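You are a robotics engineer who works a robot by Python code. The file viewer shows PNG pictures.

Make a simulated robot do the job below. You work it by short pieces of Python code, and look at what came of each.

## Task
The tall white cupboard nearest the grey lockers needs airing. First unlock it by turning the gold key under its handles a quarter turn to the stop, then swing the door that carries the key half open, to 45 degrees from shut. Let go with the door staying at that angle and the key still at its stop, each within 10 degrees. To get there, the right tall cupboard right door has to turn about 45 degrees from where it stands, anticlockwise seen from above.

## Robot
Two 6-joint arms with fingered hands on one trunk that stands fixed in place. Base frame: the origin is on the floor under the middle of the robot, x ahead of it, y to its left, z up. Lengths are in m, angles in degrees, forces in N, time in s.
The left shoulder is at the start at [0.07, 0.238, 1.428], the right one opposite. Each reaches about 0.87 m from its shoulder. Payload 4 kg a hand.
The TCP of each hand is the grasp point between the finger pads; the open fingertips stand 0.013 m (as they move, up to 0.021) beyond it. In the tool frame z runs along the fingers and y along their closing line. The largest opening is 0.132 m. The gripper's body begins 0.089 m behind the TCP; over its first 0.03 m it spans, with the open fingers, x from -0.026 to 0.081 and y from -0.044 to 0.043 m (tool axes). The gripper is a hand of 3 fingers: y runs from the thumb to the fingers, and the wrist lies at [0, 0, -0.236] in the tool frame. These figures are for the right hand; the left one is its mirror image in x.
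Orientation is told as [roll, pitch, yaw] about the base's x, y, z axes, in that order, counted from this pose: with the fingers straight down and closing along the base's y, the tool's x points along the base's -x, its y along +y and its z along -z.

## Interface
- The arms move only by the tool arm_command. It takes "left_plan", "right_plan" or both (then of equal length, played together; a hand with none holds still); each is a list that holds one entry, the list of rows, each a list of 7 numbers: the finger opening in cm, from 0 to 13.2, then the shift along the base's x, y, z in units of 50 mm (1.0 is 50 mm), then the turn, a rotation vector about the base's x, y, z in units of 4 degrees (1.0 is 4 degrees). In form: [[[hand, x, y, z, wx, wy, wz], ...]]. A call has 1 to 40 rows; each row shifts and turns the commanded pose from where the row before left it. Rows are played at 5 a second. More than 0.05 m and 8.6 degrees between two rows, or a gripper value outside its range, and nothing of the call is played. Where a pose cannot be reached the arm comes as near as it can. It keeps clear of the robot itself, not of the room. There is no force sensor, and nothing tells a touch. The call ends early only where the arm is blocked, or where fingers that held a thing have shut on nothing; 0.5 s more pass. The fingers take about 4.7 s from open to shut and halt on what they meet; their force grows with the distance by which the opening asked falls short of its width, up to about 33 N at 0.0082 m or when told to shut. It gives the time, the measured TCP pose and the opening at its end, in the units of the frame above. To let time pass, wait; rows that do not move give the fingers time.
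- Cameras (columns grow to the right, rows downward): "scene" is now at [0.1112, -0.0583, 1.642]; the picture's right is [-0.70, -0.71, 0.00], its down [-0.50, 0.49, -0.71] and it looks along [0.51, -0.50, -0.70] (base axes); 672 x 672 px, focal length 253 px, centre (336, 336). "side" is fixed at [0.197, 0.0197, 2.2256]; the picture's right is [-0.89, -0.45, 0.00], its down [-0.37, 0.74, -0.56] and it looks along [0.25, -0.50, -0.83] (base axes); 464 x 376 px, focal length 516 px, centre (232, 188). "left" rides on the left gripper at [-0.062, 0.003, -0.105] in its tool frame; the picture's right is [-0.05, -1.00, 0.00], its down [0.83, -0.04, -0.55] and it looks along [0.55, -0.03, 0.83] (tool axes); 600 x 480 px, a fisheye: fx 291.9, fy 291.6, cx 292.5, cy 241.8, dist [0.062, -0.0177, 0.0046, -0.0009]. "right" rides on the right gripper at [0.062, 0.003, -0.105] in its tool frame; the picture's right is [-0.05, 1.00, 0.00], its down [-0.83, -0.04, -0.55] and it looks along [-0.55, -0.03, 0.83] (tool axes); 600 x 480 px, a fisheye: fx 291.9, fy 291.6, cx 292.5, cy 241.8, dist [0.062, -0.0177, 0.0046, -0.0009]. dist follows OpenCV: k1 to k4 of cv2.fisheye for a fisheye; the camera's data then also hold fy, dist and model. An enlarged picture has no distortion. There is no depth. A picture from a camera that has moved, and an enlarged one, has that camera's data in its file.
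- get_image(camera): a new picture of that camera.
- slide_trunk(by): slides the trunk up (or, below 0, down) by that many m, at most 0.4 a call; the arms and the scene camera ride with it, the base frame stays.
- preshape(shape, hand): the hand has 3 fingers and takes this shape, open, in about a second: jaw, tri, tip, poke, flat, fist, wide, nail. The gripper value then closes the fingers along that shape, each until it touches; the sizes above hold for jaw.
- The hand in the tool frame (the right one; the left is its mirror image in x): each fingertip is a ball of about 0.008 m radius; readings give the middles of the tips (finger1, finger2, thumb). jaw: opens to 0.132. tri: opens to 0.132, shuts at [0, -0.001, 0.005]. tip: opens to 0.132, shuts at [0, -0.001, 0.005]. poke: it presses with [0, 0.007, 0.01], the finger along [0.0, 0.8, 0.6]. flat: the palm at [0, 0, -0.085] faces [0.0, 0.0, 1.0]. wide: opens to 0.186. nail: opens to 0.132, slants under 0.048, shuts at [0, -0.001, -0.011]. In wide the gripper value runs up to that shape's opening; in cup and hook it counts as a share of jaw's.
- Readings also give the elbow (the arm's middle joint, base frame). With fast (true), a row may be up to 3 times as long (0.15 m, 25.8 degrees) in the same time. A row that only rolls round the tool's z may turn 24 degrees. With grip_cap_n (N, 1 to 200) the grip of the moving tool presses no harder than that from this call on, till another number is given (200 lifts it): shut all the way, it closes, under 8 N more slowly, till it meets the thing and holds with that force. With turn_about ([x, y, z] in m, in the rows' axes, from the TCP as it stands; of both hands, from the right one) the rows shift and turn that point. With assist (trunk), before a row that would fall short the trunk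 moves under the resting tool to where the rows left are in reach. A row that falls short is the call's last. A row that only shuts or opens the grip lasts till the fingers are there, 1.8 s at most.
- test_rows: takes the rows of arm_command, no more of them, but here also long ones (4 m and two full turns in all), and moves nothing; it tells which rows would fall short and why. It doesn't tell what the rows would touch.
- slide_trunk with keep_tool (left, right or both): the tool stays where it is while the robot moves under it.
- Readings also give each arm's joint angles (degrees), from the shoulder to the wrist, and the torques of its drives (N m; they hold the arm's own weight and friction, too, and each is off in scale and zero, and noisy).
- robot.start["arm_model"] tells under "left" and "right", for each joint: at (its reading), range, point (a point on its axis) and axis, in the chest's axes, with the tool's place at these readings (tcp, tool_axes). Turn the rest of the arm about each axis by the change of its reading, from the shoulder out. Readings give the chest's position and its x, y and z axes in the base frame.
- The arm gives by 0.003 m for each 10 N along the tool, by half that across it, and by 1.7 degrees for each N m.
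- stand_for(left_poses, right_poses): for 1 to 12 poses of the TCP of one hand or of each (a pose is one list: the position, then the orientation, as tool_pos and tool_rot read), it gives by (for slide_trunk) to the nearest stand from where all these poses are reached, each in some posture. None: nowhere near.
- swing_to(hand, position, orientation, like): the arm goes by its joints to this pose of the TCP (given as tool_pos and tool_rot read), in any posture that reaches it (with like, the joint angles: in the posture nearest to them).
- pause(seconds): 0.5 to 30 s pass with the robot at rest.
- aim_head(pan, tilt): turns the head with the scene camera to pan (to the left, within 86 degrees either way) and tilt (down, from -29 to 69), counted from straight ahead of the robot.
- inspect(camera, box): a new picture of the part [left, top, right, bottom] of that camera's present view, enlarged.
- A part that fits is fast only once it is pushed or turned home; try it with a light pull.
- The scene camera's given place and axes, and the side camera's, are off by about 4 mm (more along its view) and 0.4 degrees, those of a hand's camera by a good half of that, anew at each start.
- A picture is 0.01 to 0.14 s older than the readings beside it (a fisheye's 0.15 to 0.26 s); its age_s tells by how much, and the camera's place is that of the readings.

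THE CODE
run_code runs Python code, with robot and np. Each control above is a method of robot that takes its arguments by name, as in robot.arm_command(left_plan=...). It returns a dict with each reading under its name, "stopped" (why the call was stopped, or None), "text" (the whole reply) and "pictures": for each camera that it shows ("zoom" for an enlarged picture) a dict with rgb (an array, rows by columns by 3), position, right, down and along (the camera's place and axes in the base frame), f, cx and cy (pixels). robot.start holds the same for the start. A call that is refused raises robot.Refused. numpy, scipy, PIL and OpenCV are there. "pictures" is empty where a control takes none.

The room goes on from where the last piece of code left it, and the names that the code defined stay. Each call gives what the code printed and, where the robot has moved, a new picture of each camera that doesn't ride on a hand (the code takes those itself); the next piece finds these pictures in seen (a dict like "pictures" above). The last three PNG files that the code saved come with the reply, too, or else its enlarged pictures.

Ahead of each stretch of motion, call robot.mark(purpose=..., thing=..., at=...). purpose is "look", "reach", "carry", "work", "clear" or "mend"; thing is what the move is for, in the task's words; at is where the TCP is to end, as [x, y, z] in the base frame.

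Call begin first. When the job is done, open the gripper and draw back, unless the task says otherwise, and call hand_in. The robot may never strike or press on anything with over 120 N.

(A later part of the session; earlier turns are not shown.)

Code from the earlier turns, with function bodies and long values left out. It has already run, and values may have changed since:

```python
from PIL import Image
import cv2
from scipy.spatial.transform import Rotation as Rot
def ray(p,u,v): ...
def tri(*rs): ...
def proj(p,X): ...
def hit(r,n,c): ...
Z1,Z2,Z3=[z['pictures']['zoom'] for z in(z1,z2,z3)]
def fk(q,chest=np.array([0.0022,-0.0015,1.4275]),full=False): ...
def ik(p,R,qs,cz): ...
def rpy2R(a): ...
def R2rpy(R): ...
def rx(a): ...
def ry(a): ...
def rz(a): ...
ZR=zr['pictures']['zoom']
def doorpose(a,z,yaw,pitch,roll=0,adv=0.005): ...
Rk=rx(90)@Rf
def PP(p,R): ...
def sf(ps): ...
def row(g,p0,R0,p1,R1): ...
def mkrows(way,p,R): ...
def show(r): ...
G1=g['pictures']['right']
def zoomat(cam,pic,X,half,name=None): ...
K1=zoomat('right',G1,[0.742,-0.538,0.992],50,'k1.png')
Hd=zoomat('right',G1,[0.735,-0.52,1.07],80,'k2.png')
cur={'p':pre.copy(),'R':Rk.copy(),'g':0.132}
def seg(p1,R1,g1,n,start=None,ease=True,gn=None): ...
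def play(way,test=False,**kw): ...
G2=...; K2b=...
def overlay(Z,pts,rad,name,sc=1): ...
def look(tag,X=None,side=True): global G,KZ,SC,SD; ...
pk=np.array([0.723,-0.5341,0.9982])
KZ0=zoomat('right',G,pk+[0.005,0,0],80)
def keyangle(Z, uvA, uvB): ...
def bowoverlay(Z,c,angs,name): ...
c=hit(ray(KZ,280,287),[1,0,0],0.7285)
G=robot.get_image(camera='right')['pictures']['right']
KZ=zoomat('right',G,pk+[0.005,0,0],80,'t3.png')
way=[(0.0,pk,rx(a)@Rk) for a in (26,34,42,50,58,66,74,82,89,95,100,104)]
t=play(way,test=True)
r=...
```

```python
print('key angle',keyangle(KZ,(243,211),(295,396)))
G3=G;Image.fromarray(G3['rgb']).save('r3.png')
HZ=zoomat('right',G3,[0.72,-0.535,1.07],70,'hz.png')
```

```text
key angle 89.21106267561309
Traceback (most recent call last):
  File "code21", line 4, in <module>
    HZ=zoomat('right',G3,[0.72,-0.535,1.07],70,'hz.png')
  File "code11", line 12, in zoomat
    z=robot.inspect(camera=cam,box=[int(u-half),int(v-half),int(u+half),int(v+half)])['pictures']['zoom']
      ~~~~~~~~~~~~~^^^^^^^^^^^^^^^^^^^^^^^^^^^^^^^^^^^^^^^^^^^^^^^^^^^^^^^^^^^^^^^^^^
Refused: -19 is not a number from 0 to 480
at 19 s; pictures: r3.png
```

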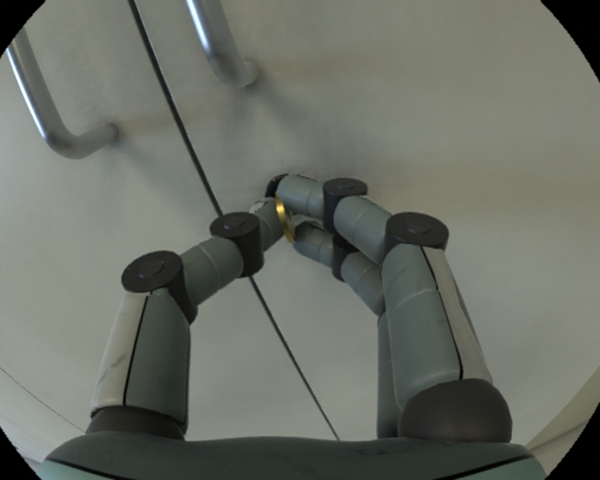

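```python
def corr(Z,uv):
    o,d=ray(Z,*uv);return o+np.array(Z['down'])*0.0027+np.array(Z['right'])*0.0004,d
def flat(rr):
    o,d=rr;o=o.copy();d=d.copy();o[2]=0;d[2]=0;return o,d/np.linalg.norm(d)
print('R bar',tri(flat(corr(G2,(500,193.5))),flat(corr(G3,(212,28))),flat(corr(G1,(430,141)))))
print('L bar',tri(flat(corr(G2,(480,50))),flat(corr(G3,(35,90))),flat(corr(G1,(430,48)))))
print('gap',tri(flat(corr(G2,(340,109))),flat(corr(G3,(180,125))),flat(corr(G1,(340,88)))))
print('R base',tri(corr(G2,(391,170)),corr(G3,(245,72)),corr(G1,(366,131))))
```

```text
R bar (array([ 0.7084, -0.5308,  0.    ]), [5.4055021755781973e-05, 2.3543995353023095e-05, 7.43852710004475e-05])
L bar (array([ 0.7078, -0.4604,  0.    ]), [0.000556824927018848, 1.7979513216026533e-05, 0.0005428095971706792])
gap (array([ 0.7427, -0.4952,  0.    ]), [0.0006216062420135553, 9.555771405302116e-05, 0.00070517718169439])
R base (array([ 0.7471, -0.5317,  1.0582]), [0.001965173708479815, 0.0035409368542891105, 0.0016041351166920716])
at 19 s; pictures: none, as the robot has not moved
```

```python
H=np.array([0.753,-0.957,0]);hb=np.array([0.714,-0.5335,0])
ZG=1.10;PITCH=14;Y0=-14;YK=0.7;ADV=-0.002
def dp(a,adv=None): return doorpose(a,ZG,Y0+YK*a,PITCH,180,ADV if adv is None else adv)
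ph,Rh=dp(0)
rel=[(0.016,pk,rx(104)@Rk)]
w1=[(0.022,pk+[-0.002,0,0.002],rx(100)@Rk),(0.028,pk+[-0.005,0,0.007],rx(96)@Rk),(0.034,pk+[-0.008,0.0003,0.016],rx(92.5)@Rk)]
st=w1[-1];rv=Rot.from_matrix(Rh@st[2].T).as_rotvec()
w2=[(0.036,st[1]+(ph-st[1])*u,Rot.from_rotvec(rv*u).as_matrix()@st[2]) for u in (0.14,0.3,0.47,0.64,0.79,0.91,1.0)]
arc=[(0.0,)+dp(a) for a in np.arange(3,49,3)]
t=play(rel+w1+w2+arc,test=True)
q=np.array(r['right_joint angles'])
for g_,p_,R_ in w2[::3]+arc[::2]:
    q,e=ik(p_,R_,q,1.32);print(p_,q.round(0),round(e,3))
if 'every row' in t:
    robot.mark(purpose='clear',thing='gold key',at=[float(x) for x in pk])
    r=play(rel)
    robot.mark(purpose='reach',thing='handle of the door that carries the key',at=[float(x) for x in ph])
    r=play(w1+w2)
    G=robot.get_image(camera='right')['pictures']['right'];Image.fromarray(G['rgb']).save('r4.png');G4=G
    sd=robot.get_image(camera='side')['pictures']['side'];sc=robot.get_image(camera='scene')['pictures']['scene']
    SD=zoomat('side',sd,[0.715,-0.533,1.07],38);Image.fromarray(cv2.resize(SD['rgb'],None,fx=2,fy=2,interpolation=cv2.INTER_CUBIC)).save('h1b.png')
    SC=zoomat('scene',sc,[0.715,-0.533,1.06],32,'h1c.png')
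```

```text
every row is in reach
right fingertips at the last pose, as now bent (base frame): [[0.413, -0.708, 1.112], [0.421, -0.71, 1.089], [0.412, -0.695, 1.1]]
[ 0.7146 -0.5337  1.0261] [ 19.  34.   0.  59. -28.  17. 152.] 0.0
[ 0.7132 -0.5333  1.0688] [ 17.  33.   0.  66.  14.  12. 108.] 0.0
[ 0.7121 -0.533   1.0995] [18. 31.  0. 69. 43. 14. 76.] 0.0
[ 0.69   -0.5357  1.0995] [13. 35.  0. 74. 45. 15. 79.] 0.0
[ 0.6463 -0.5446  1.0995] [ 2. 43.  0. 80. 47. 18. 86.] 0.0
[ 0.6038 -0.5579  1.0995] [-8. 53.  0. 84. 50. 26. 93.] 0.0
[ 0.5629 -0.5756  1.0995] [-19.  63.   0.  84.  54.  36. 100.] 0.0
[ 0.5241 -0.5975  1.0995] [-32.  72.   0.  82.  59.  50. 106.] 0.0
[ 0.4877 -0.6234  1.0995] [-42.  79.   0.  76.  61.  63. 113.] 0.0
[ 0.4543 -0.6529  1.0995] [-42.  78.   0.  66.  52.  70. 125.] 0.0
[ 0.4241 -0.6857  1.0995] [-29.  71.   0.  50.  33.  77. 140.] 0.0
stopped None
time_s 21.0
right_tool_pos [0.7231, -0.5334, 0.9998]
right_tool_rot [-90.3, 75.9, 89.7]
right_grip_width 0.0169
right_fingertips [[0.0129, 0.0156, 0.0052], [-0.0125, 0.0157, 0.0049], [-0.0003, -0.0173, 0.0039]]
right_joint angles [23.7, 32.7, 0.0, 49.7, -32.5, 23.5, 164.7]
right_joint torques [8.63, 7.17, -0.56, 4.38, 0.09, 0.39, -0.01]
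chest position [0.0028, -0.0012, 1.321]
stopped None
time_s 23.6
right_tool_pos [0.7128, -0.5326, 1.1001]
right_tool_rot [-179.8, 76.0, -13.6]
right_grip_width 0.0365
right_fingertips [[0.0116, 0.0266, 0.0051], [-0.0115, 0.027, 0.0057], [-0.0001, -0.0263, 0.0035]]
right_joint angles [17.5, 31.7, 0.0, 69.7, 43.4, 14.5, 76.3]
right_joint torques [7.8, 7.28, -0.32, 4.33, -0.21, 0.98, -0.01]
chest position [0.0027, -0.0011, 1.321]
at 24 s; pictures: scene, side, r4.png, h1b.png, h1c.png
```

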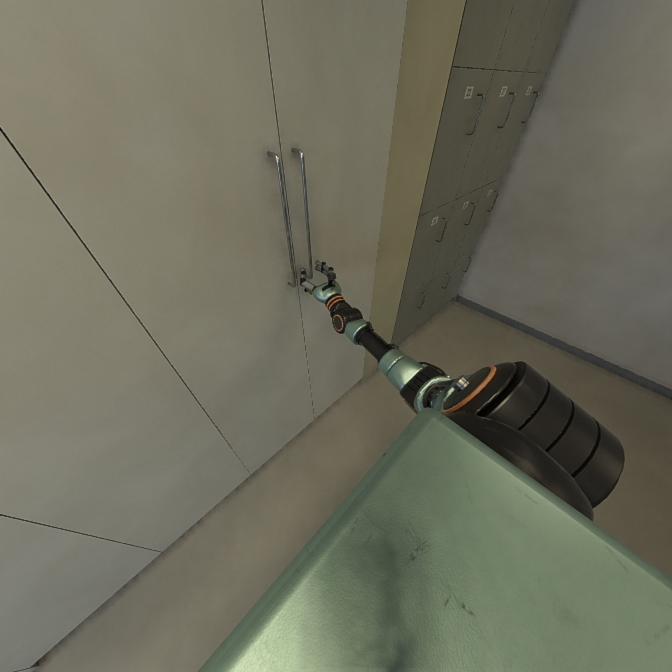

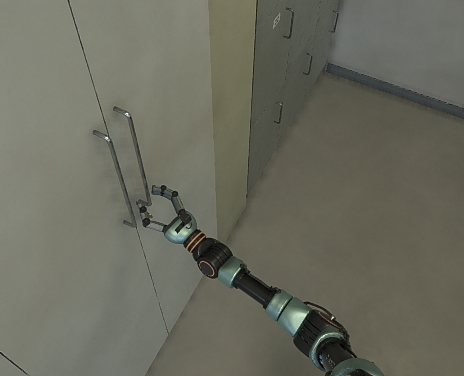

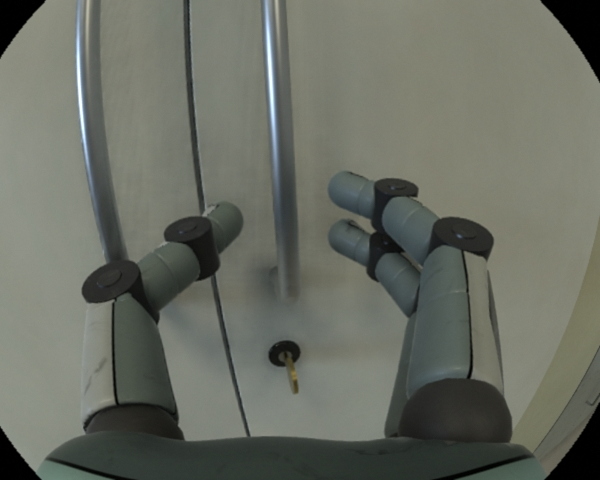

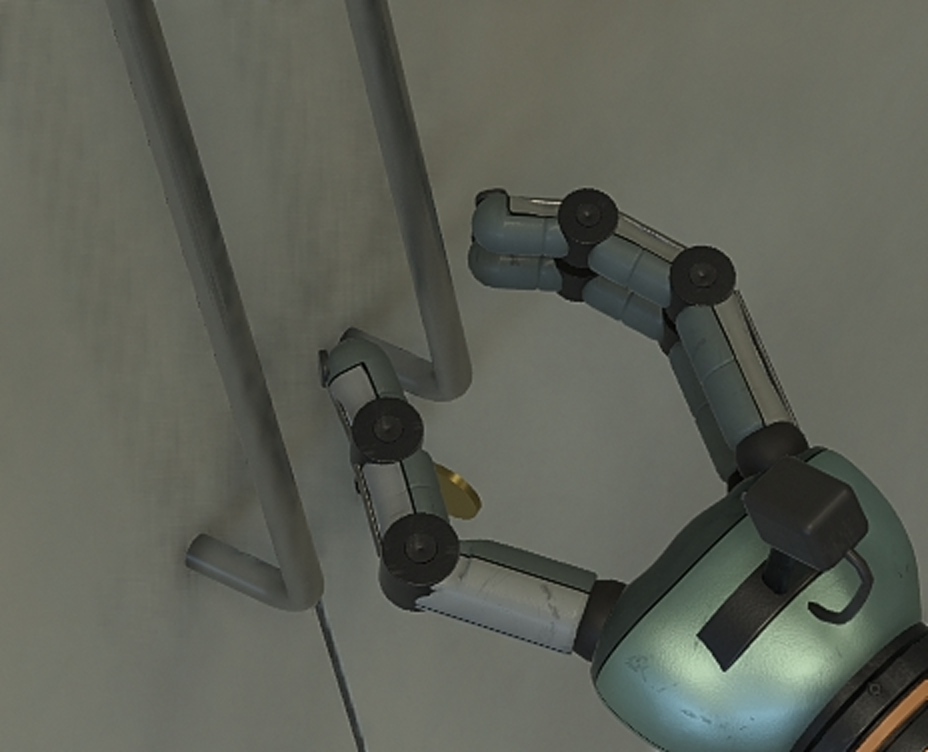

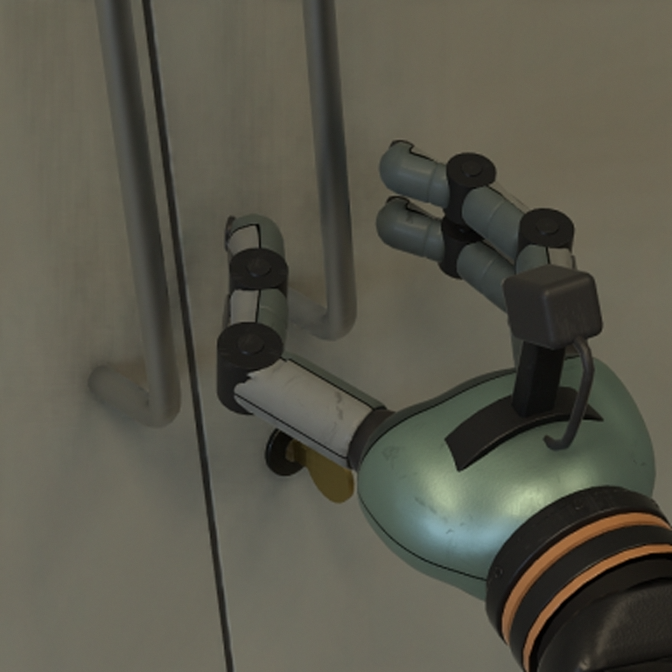

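```python
KK=robot.inspect(camera='right',box=[245,325,330,410])['pictures']['zoom'];Image.fromarray(KK['rgb']).save('kk.png')
SD_shut=robot.get_image(camera='side')['pictures']['side'];SC_shut=robot.get_image(camera='scene')['pictures']['scene']
ZS0=robot.inspect(camera='scene',box=[270,330,400,460])['pictures']['zoom']
ADV=-0.001
p0_,R0_=dp(0)
r=play([(0.028,p0_,R0_),(0.0,p0_,R0_),(0.0,p0_,R0_)],grip_cap_n=22)
tips_shut=r['right_fingertips'];tcp_shut=np.array(r['right_tool_pos']);R_shut=rpy2R(r['right_tool_rot'])
G5=robot.get_image(camera='right')['pictures']['right'];Image.fromarray(G5['rgb']).save('r5.png')
if r['right_grip_width']>0.004 and not r['stopped']:
    robot.mark(purpose='work',thing='door that carries the key',at=[float(x) for x in dp(45)[0]])
    r=play([(0.0,)+dp(a) for a in (0.4,1.1,2.2,3.7,5.5,7.5,9.5,11.5,13.5,15.5,17.2,18.5,19.5,20)])
    G6=robot.get_image(camera='right')['pictures']['right'];Image.fromarray(G6['rgb']).save('r6.png')
```

```text
stopped None
time_s 26.2
right_tool_pos [0.7149, -0.5323, 1.1004]
right_tool_rot [-179.3, 75.9, -13.1]
right_grip_width 0.0029
right_fingertips [[0.0125, 0.0109, 0.005], [-0.0122, 0.0069, 0.0043], [-0.0001, -0.0074, 0.0033]]
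right_joint angles [18.0, 31.5, 0.0, 69.3, 42.7, 14.4, 76.9]
right_joint torques [7.26, 7.03, -0.46, 4.28, -0.21, 1.12, -0.11]
chest position [0.0038, 0.0001, 1.3212]
at 26 s; pictures: scene, side, kk.png, r5.png
```

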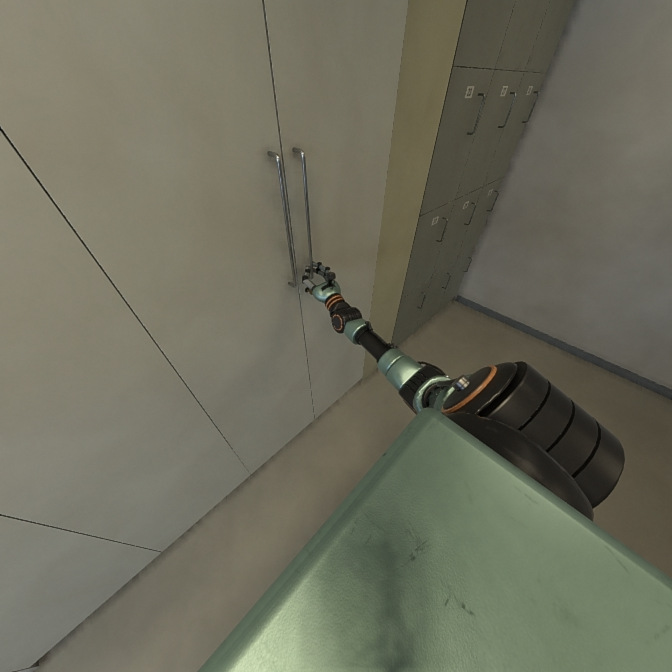

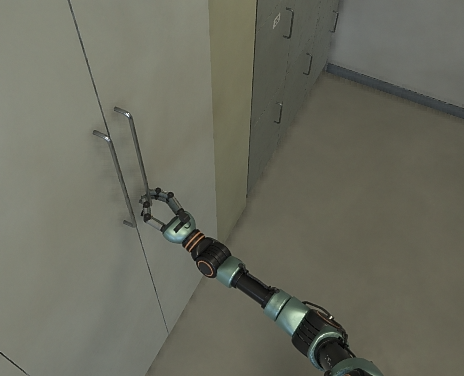

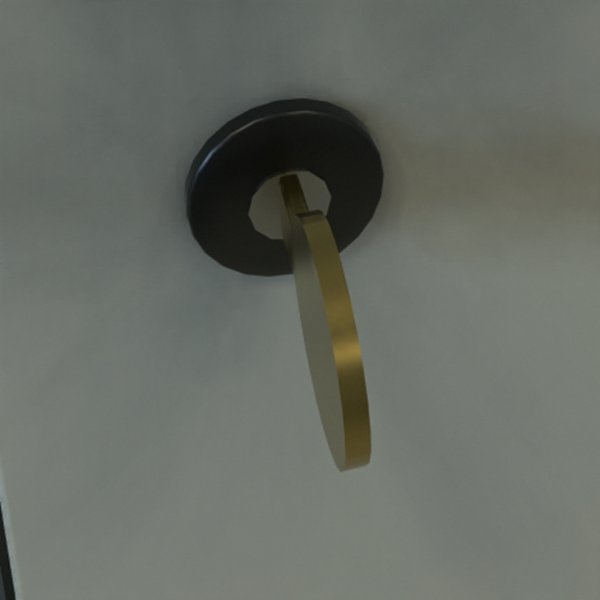

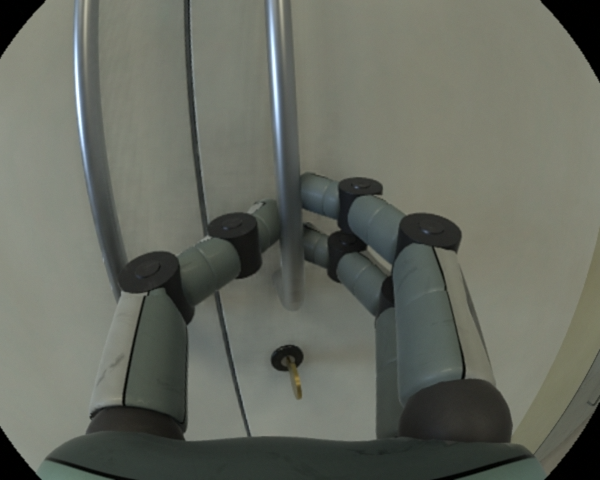

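```python
look('g5')
```

```text
at 26 s; pictures: g5a.png, g5b.png, g5c.png
```

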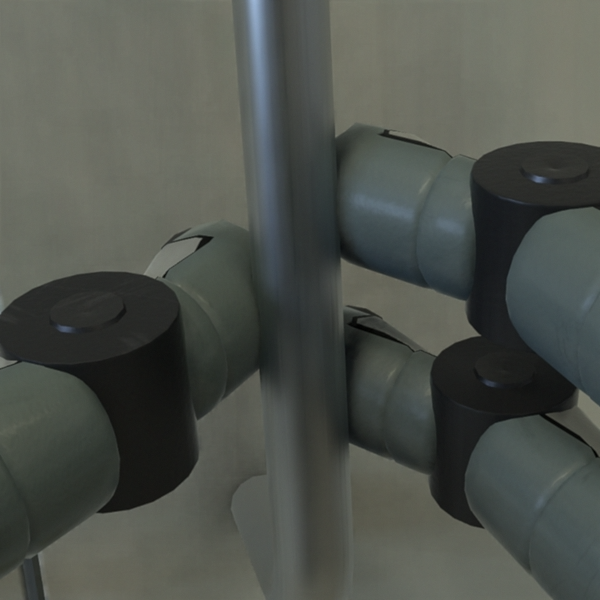

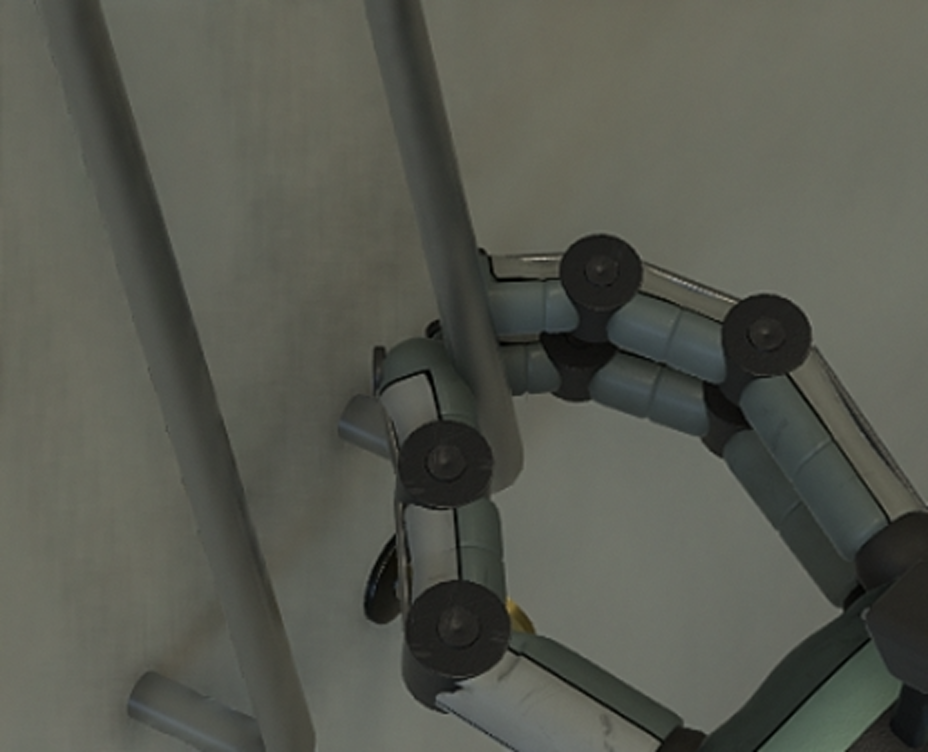

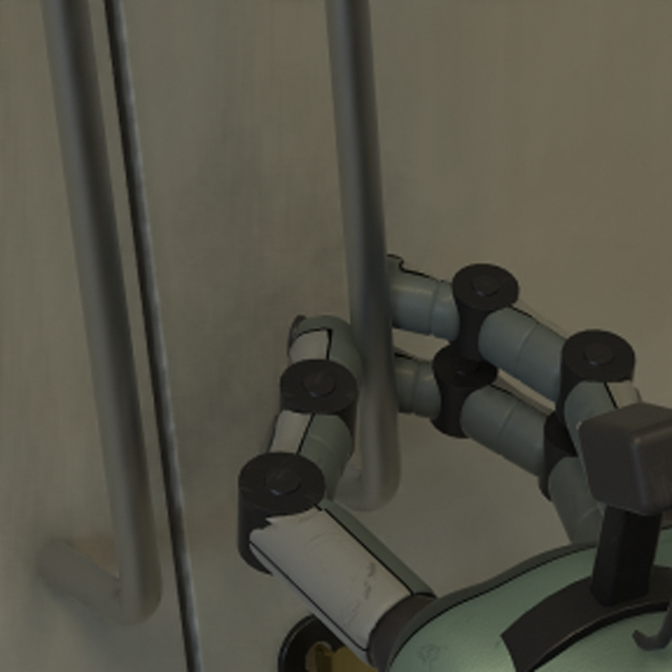

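```python
print('key angle free',keyangle(KK,(311,213),(355,468)))
N=28
angs=[44.5*(0.85*(0.5-0.5*np.cos(np.pi*i/N))+0.15*i/N) for i in range(1,N+1)]
way=[(0.0,)+dp(a) for a in angs]
t=play(way,test=True)
if 'every row' in t:
    robot.mark(purpose='work',thing='door that carries the key',at=[float(x) for x in way[-1][1]])
    r=play(way);print('aim',way[-1][1])
    G6=robot.get_image(camera='right')['pictures']['right'];Image.fromarray(G6['rgb']).save('r6.png')
```

```text
key angle free 90.90470481076363
every row is in reach
right fingertips at the last pose, as now bent (base frame): [[0.432, -0.692, 1.113], [0.436, -0.687, 1.089], [0.428, -0.675, 1.1]]
stopped None
time_s 32.2
right_tool_pos [0.4276, -0.6825, 1.0997]
right_tool_rot [-179.2, 76.1, 17.9]
right_grip_width 0.0
right_fingertips [[0.0121, 0.0051, 0.0043], [-0.0118, 0.0036, 0.0045], [0.0003, -0.0021, 0.0012]]
right_joint angles [-31.6, 72.2, 0.0, 52.4, 35.9, 76.5, 138.3]
right_joint torques [2.19, 12.33, -0.53, -0.72, 0.42, 0.54, -0.08]
chest position [0.0016, -0.0015, 1.3201]
aim [ 0.4274 -0.6826  1.0998]
at 32 s; pictures: scene, side, r6.png
```

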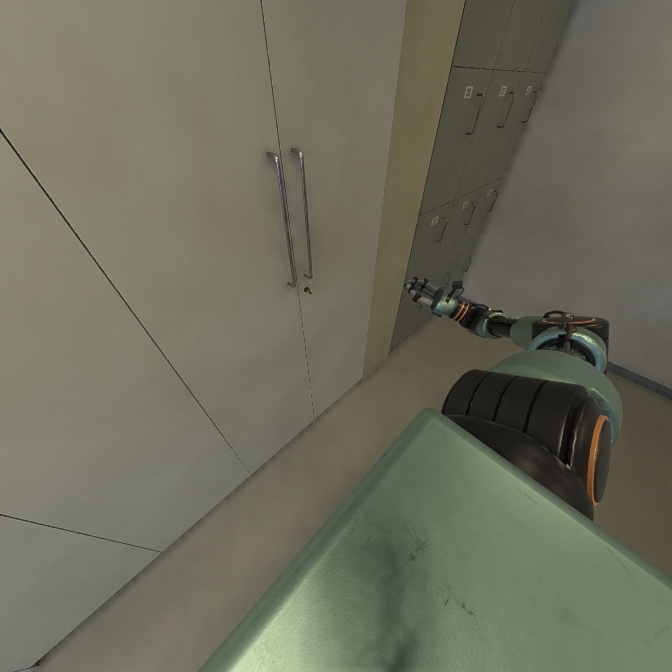

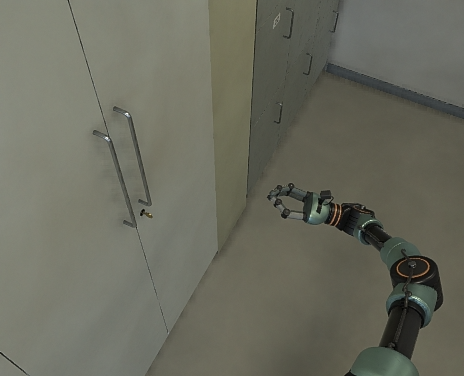

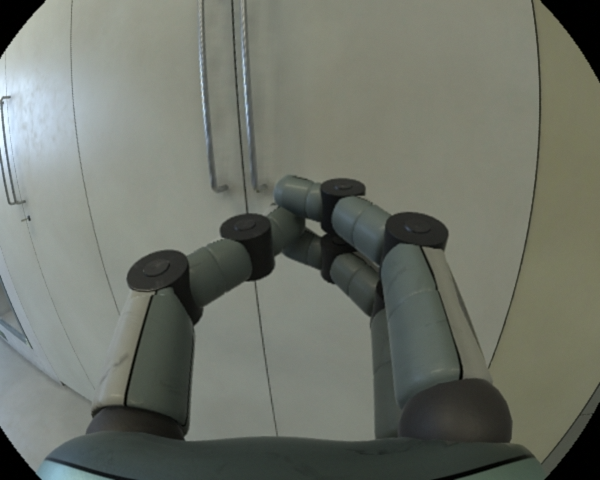

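```python
print(r['text'])
A=robot.inspect(camera='side',box=[115,180,175,240])['pictures']['zoom']
Bz=robot.inspect(camera='side',box=[80,90,230,240])['pictures']['zoom']
im=np.vstack([np.hstack([Z3['rgb'],A['rgb']]),np.hstack([Z2['rgb'],Bz['rgb']])])
Image.fromarray(np.clip(im*1.5,0,255).astype(np.uint8)).save('c1.png')
C=robot.inspect(camera='scene',box=[280,262,325,307])['pictures']['zoom'];Image.fromarray(np.clip(C['rgb']*1.5,0,255).astype(np.uint8)).save('c2.png')
D=robot.inspect(camera='right',box=[180,100,300,220])['pictures']['zoom'];Image.fromarray(D['rgb']).save('c3.png')
```

```text
time_s: 32.2
left_tool_pos: [0.3137, 0.325, 1.2151]
left_tool_rot: [0.1, 0.2, -0.1]
left_grip_width: 0.1315
left_shape: jaw
left_fingertips: [[-0.0124, 0.0738, 0.0049], [0.0114, 0.0739, 0.0053], [0.0, -0.0744, 0.0037]]
left_joint angles: [14.3, 126.9, 0.0, 136.8, -53.3, 75.3, -52.9]
left_joint torques: [3.67, 8.01, -1.46, -3.91, 0.08, 0.02, 0.06]
left_elbow: [0.052, 0.497, 1.5132]
right_tool_pos: [0.4276, -0.6825, 1.0997]
right_tool_rot: [-179.2, 76.1, 17.9]
right_grip_width: 0.0
right_shape: jaw
right_fingertips: [[0.0121, 0.0051, 0.0043], [-0.0118, 0.0036, 0.0045], [0.0003, -0.0021, 0.0012]]
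right_joint angles: [-31.6, 72.2, 0.0, 52.4, 35.9, 76.5, 138.3]
right_joint torques: [2.19, 12.33, -0.53, -0.72, 0.42, 0.54, -0.08]
right_elbow: [0.0476, -0.5428, 1.2225]
right joints allow a turn about the tool's z of: [30.0, -310.0]
trunk travel left (down, up): [-0.768, 0.172]
chest position: [0.0016, -0.0015, 1.3201]
chest axes: [[1.0, 0.0, -0.001], [0.0, 1.0, 0.0008], [0.001, -0.0008, 1.0]]
head pan, tilt: [-44.6, 44.5]
at 32 s; pictures: c1.png, c2.png, c3.png
```

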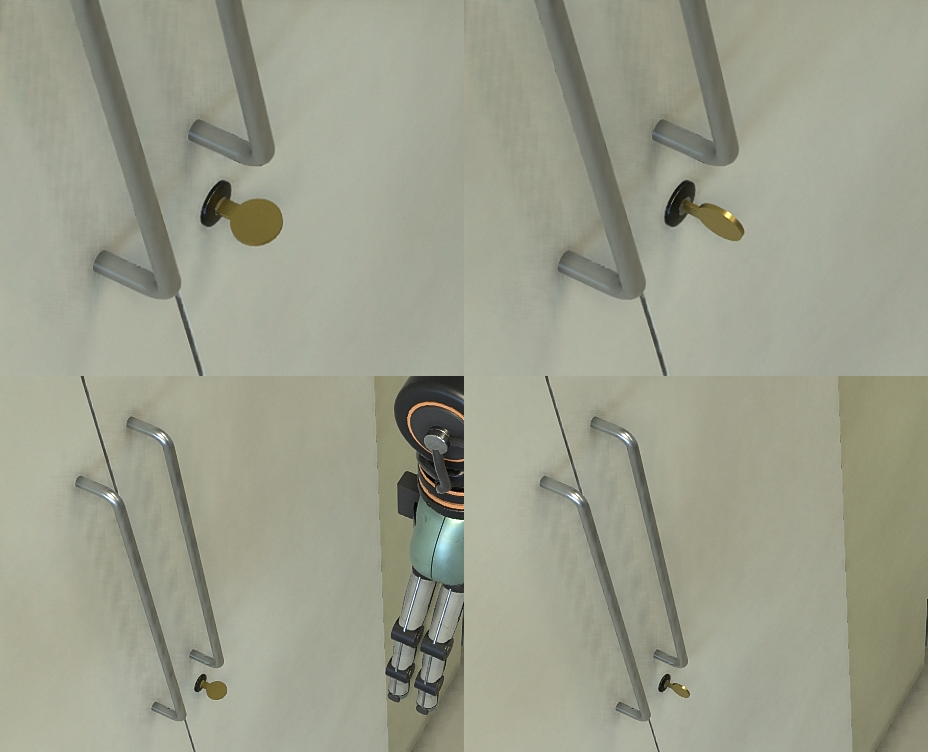

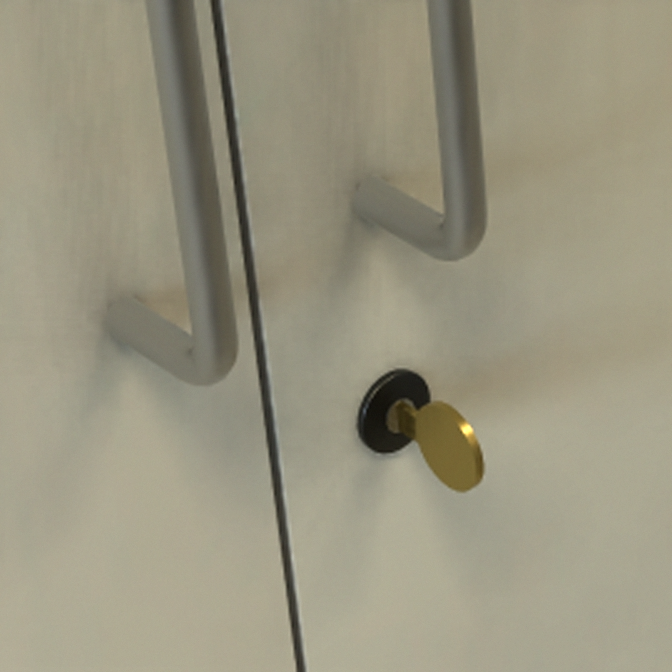

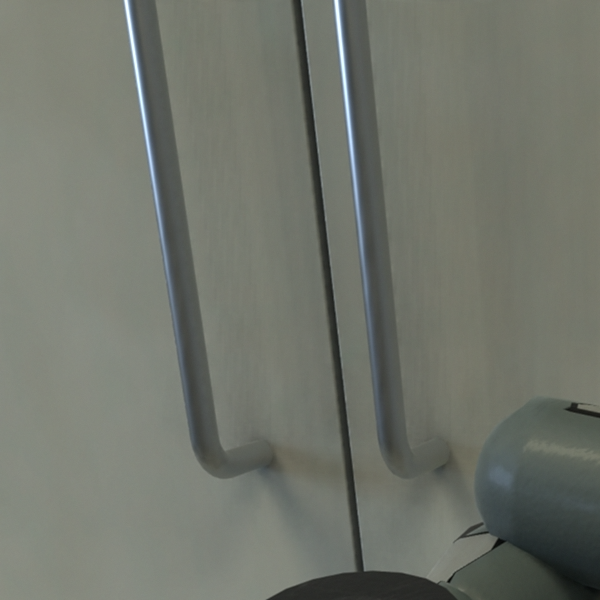

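```python
def warp(src,dst,sc=2):
    k=dst['f']/src['f']*sc
    M=np.array([[k,0,sc*dst['cx']-k*src['cx']+0.5*k-0.5],[0,k,sc*dst['cy']-k*src['cy']+0.5*k-0.5]])
    return cv2.warpAffine(src['rgb'],M,(dst['rgb'].shape[1]*sc,dst['rgb'].shape[0]*sc),flags=cv2.INTER_CUBIC)
a=warp(Z3,SD).mean(2);b=warp(SD,SD).mean(2)
Image.fromarray(np.clip(np.dstack([a,b,b])*1.7,0,255).astype(np.uint8)).save('d1.png')
print('mm per px',1.36/SD['f']/2*1000)
im=np.hstack([G4['rgb'][0:440,60:340],G5['rgb'][0:440,60:340]])
Image.fromarray(cv2.resize(im,None,fx=2,fy=2,interpolation=cv2.INTER_CUBIC)).save('d2.png')
```

```text
mm per px 0.1960727776015686
at 32 s; pictures: d1.png, d2.png
```

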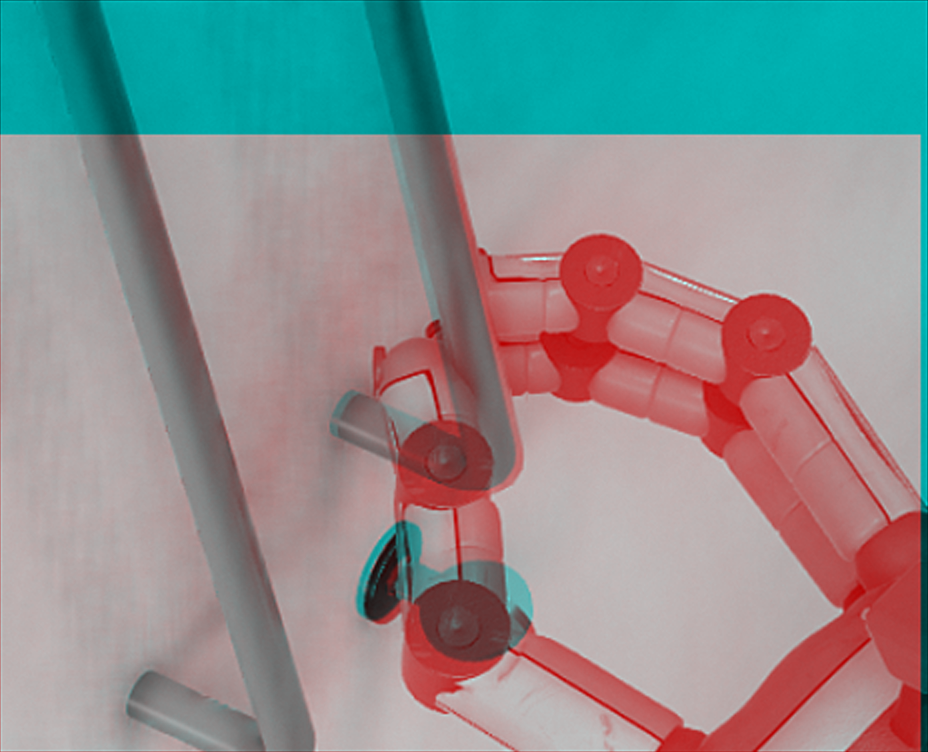

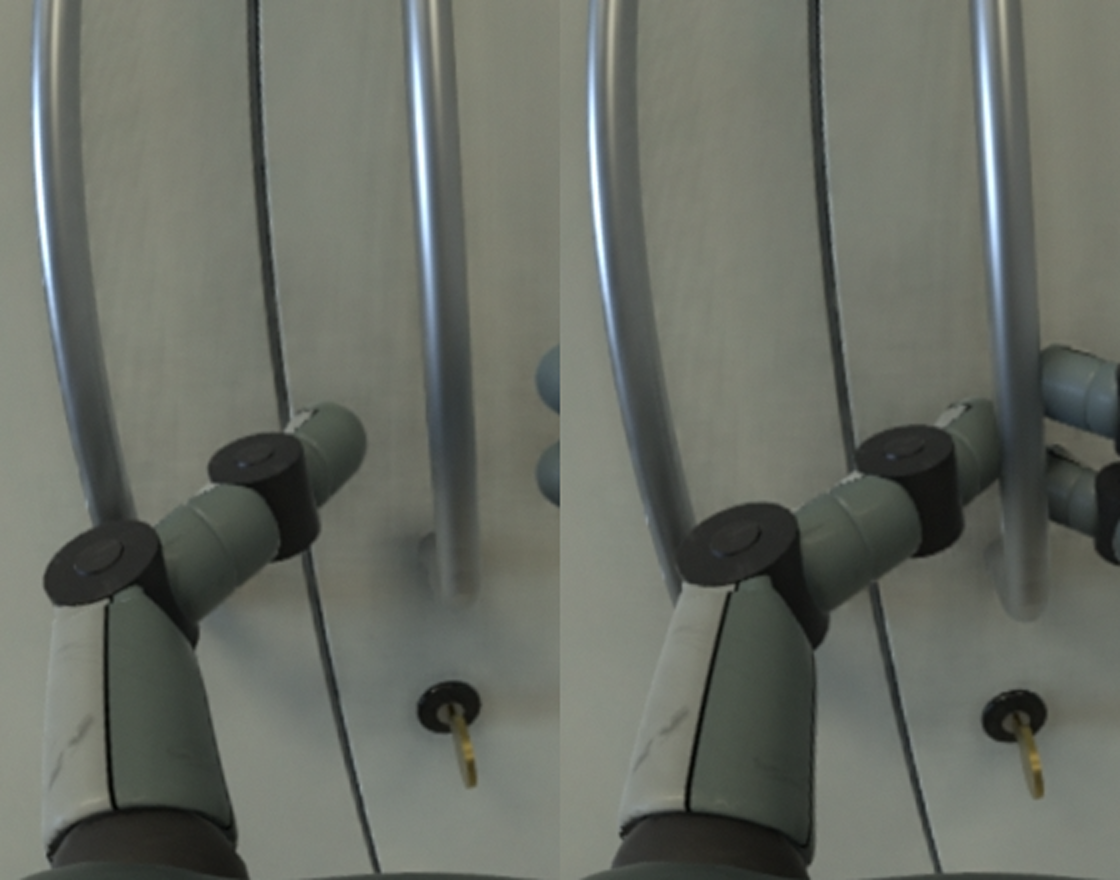

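```python
for x in (0.75,0.76,0.77,0.78): print(x,proj(ZR,[x,-0.5,0.997]),proj(K1,[x,-0.497,0.997]),proj(G4,[x,-0.498,0.998]))
print(hit(ray(ZR,357,112),[1,0,0],0.77))
def boost(a,k=2.2): return np.clip(a.astype(float)*k,0,255).astype(np.uint8)
a=cv2.resize(boost(ZR['rgb'][:,335:375]),None,fx=6,fy=1.5,interpolation=cv2.INTER_CUBIC)
b=cv2.resize(boost(np.ascontiguousarray(K1['rgb'][:40].transpose(1,0,2))),None,fx=6,fy=1.5,interpolation=cv2.INTER_CUBIC)
c=cv2.resize(boost(np.ascontiguousarray(Hd['rgb'][215:275].transpose(1,0,2))),None,fx=5,fy=1.5,interpolation=cv2.INTER_CUBIC)
Image.fromarray(np.hstack([a,b,c])).save('e1.png')
Image.fromarray(cv2.resize(boost(G1['rgb'][70:160,200:420],1.6),None,fx=5,fy=5,interpolation=cv2.INTER_CUBIC)).save('e2.png')
Image.fromarray(cv2.resize(boost(G4['rgb'][280:440,190:320],1.6),None,fx=5,fy=5,interpolation=cv2.INTER_CUBIC)).save('e3.png')
```

```text
0.75 [355.6325 266.5068] [319.9285  16.6844] [237.4709 364.3467]
0.76 [357.4179 292.4177] [319.0953  10.0484] [236.4465 354.8703]
0.77 [359.1738 317.902 ] [318.3194   3.869 ] [235.5321 346.0749]
0.78 [360.9011 342.9702] [317.5951  -1.8994] [234.7133 337.9018]
[ 0.77   -0.5014  0.8765]
at 32 s; pictures: e1.png, e2.png, e3.png
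```

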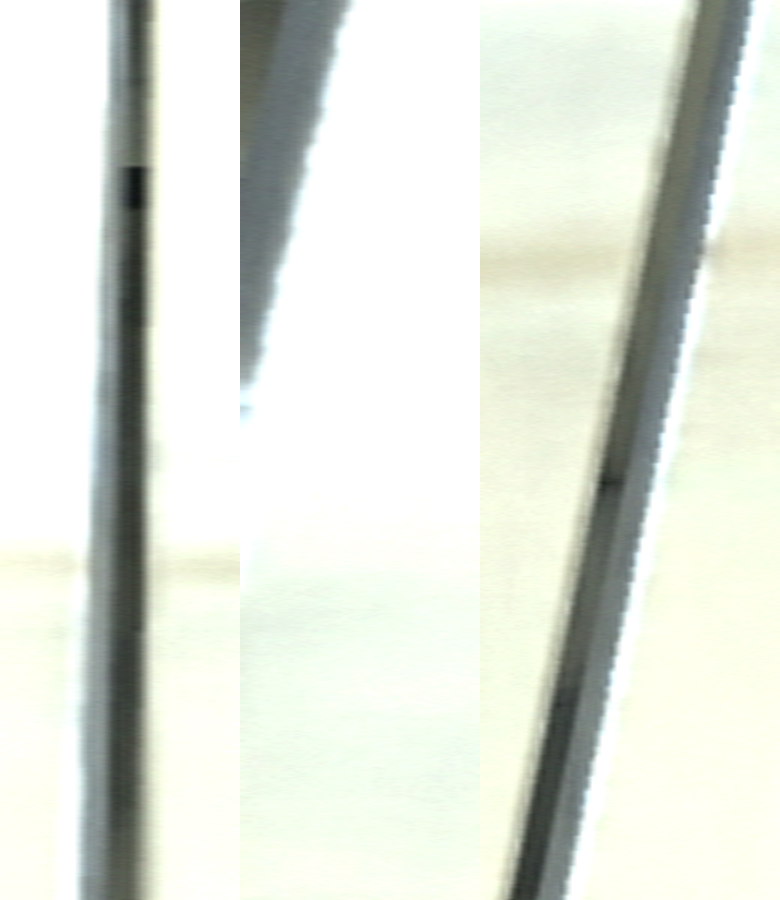

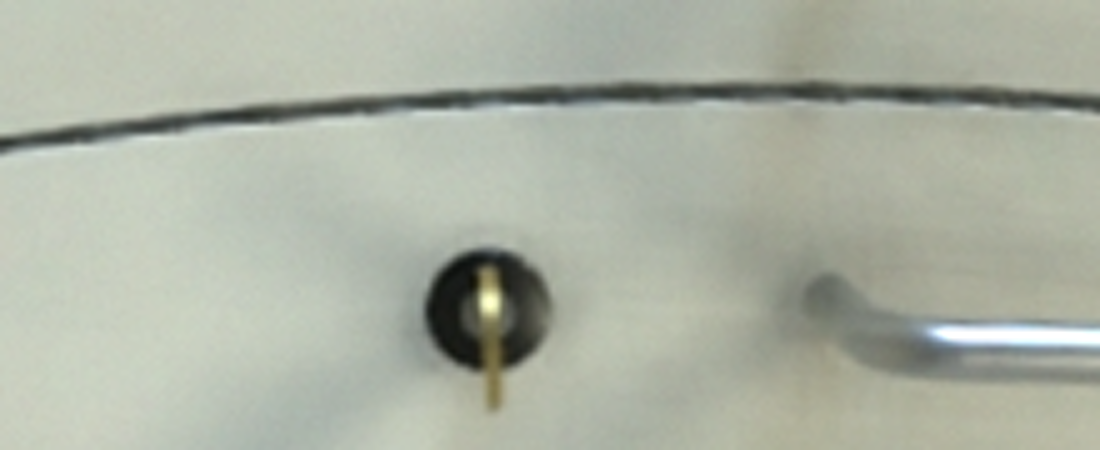

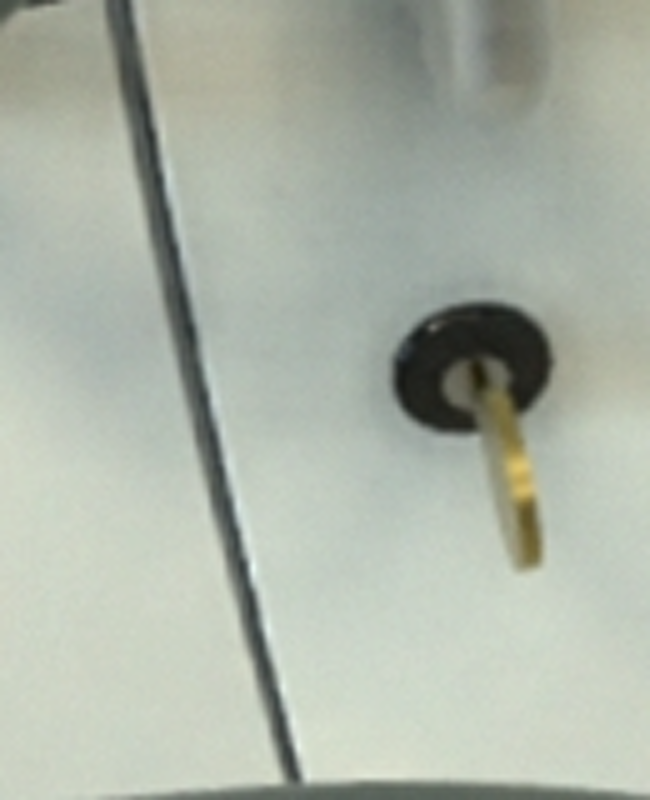

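```python
ADV=0.006
N=15
way=[]
for i in range(1,N+1):
    u=0.85*(0.5-0.5*np.cos(np.pi*i/N))+0.15*i/N
    way.append((min(0.036,0.014+0.004*i),)+dp(44.5*(1-u),adv=-0.001+(ADV+0.001)*u))
t=play(way,test=True)
if 'every row' in t:
    robot.mark(purpose='mend',thing='handle of the door that carries the key',at=[float(x) for x in way[-1][1]])
    r=play(way);print('aim',way[-1][1])
    r_free=r;G7=robot.get_image(camera='right')['pictures']['right']
    look('g7');Image.fromarray(G7['rgb']).save('r7.png')
```

```text
every row is in reach
right fingertips at the last pose, as now bent (base frame): [[0.719, -0.54, 1.114], [0.725, -0.541, 1.091], [0.721, -0.533, 1.102]]
stopped None
time_s 35.8
right_tool_pos [0.7188, -0.5335, 1.1011]
right_tool_rot [179.7, 75.9, -14.1]
right_grip_width 0.0361
right_fingertips [[0.0119, 0.0265, 0.0056], [-0.0121, 0.0266, 0.006], [0.0003, -0.0279, 0.0048]]
right_joint angles [19.2, 31.1, 0.0, 67.7, 38.7, 14.6, 80.1]
right_joint torques [8.53, 7.12, -0.83, 4.5, -0.09, 0.9, -0.04]
chest position [0.0021, 0.0007, 1.3203]
aim [ 0.7196 -0.5349  1.1015]
at 36 s; pictures: scene, side, g7b.png, g7c.png, r7.png
```

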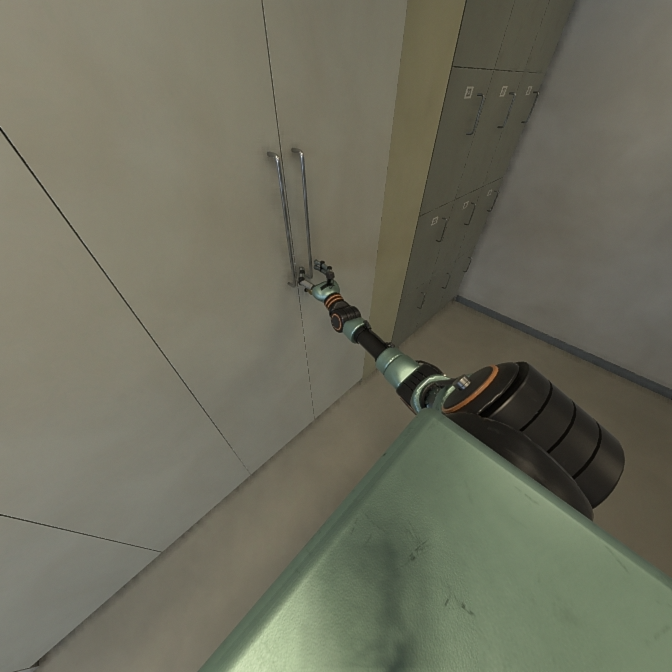

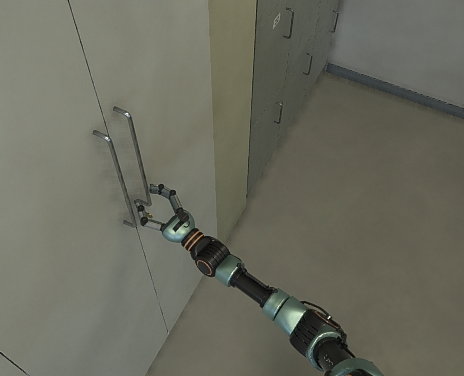

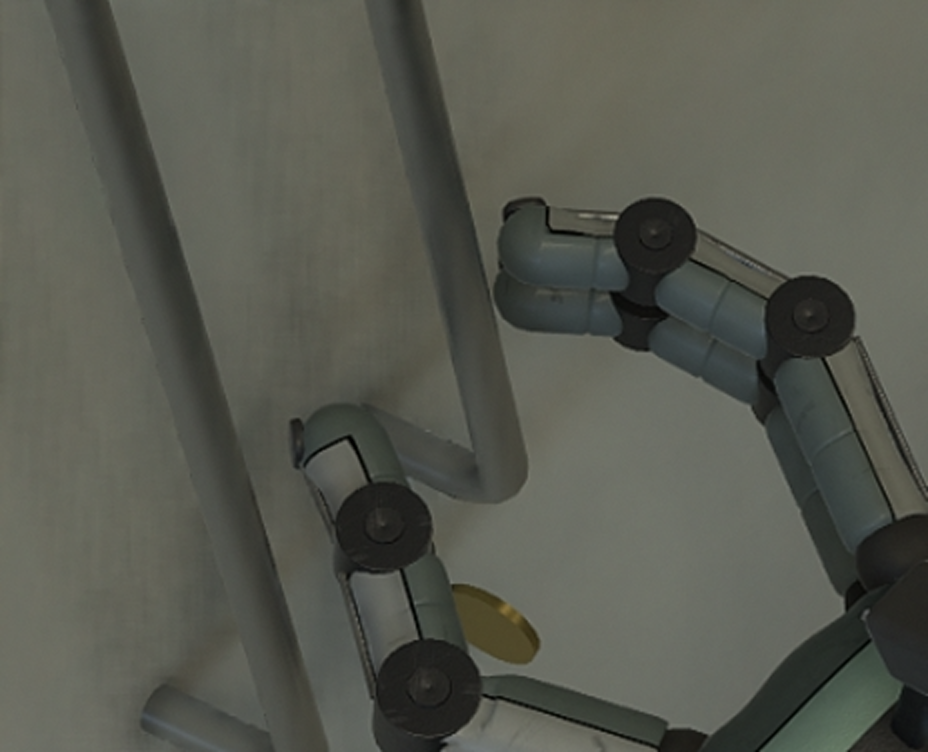

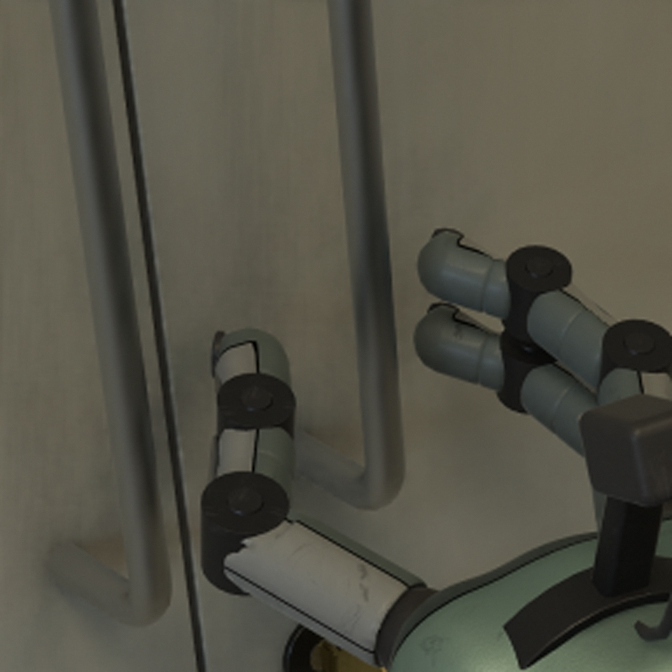

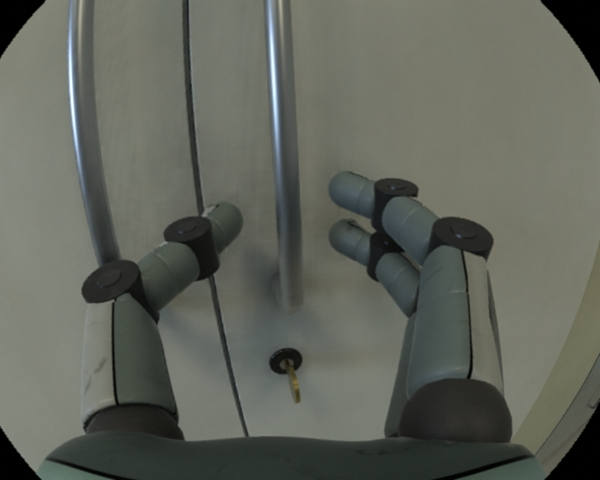

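```python
BOX=[100,90,170,160]
REF=robot.inspect(camera='side',box=BOX)['pictures']['zoom']
Xh=np.array([0.735,-0.536,1.417]);uv=proj(REF,Xh);J=(proj(REF,Xh-[0.001,0,0])-uv);print(uv,J)
def doormove():
    Z=robot.inspect(camera='side',box=BOX)['pictures']['zoom']
    u,v=int(uv[0]),int(uv[1])
    T=cv2.cvtColor(REF['rgb'],cv2.COLOR_RGB2GRAY)[v-45:v+55,u-55:u+70]
    m=cv2.matchTemplate(cv2.cvtColor(Z['rgb'],cv2.COLOR_RGB2GRAY),T,cv2.TM_CCOEFF_NORMED)
    _,mx,_,loc=cv2.minMaxLoc(m);d=np.array([loc[0]-(u-55),loc[1]-(v-45)])
    print('door out mm',round(float(d@J/(J@J)),1),'match',round(mx,2),'hand lag mm',(np.array(r['right_tool_pos'])-cur['p'])*1000)
    return float(d@J/(J@J))
doormove()
r=play([(0.0,)+dp(0),(0.0,)+dp(0)],grip_cap_n=200);doormove()
robot.mark(purpose='work',thing='door that carries the key',at=[float(x) for x in dp(45)[0]])
r=play([(0.0,)+dp(0.5),(0.0,)+dp(1.0)]);doormove()
look('g8')
```

```text
[166.115  118.1609] [2.1483 0.8626]
door out mm 0.0 match 1.0 hand lag mm [-0.8488  1.4084 -0.3515]
stopped None
time_s 37.9
right_tool_pos [0.722, -0.5338, 1.1016]
right_tool_rot [-179.9, 75.9, -13.7]
right_grip_width 0.0003
right_fingertips [[0.0124, 0.0048, 0.0046], [-0.0127, -0.0004, 0.0027], [0.0001, -0.0037, 0.0018]]
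right_joint angles [19.4, 31.1, 0.0, 67.6, 38.5, 14.5, 80.4]
right_joint torques [7.38, 6.61, -0.39, 4.25, -0.11, 1.0, -0.15]
chest position [0.0045, -0.0008, 1.3219]
door out mm 1.8 match 0.99 hand lag mm [2.3512 1.1084 0.1485]
stopped None
time_s 39.0
right_tool_pos [0.7216, -0.5339, 1.1016]
right_tool_rot [-178.5, 76.3, -11.7]
right_grip_width 0.0003
right_fingertips [[0.0122, 0.0048, 0.0047], [-0.0114, -0.0015, 0.0025], [0.0001, -0.0037, 0.0018]]
right_joint angles [18.2, 32.1, 0.0, 69.3, 40.4, 13.8, 80.1]
right_joint torques [4.62, 9.37, -0.62, 4.03, -0.01, 2.51, -0.25]
chest position [0.0089, 0.0005, 1.3204]
door out mm 2.3 match 0.99 hand lag mm [9.3195 1.6844 0.1485]
at 39 s; pictures: scene, side, g8a.png, g8b.png, g8c.png
```

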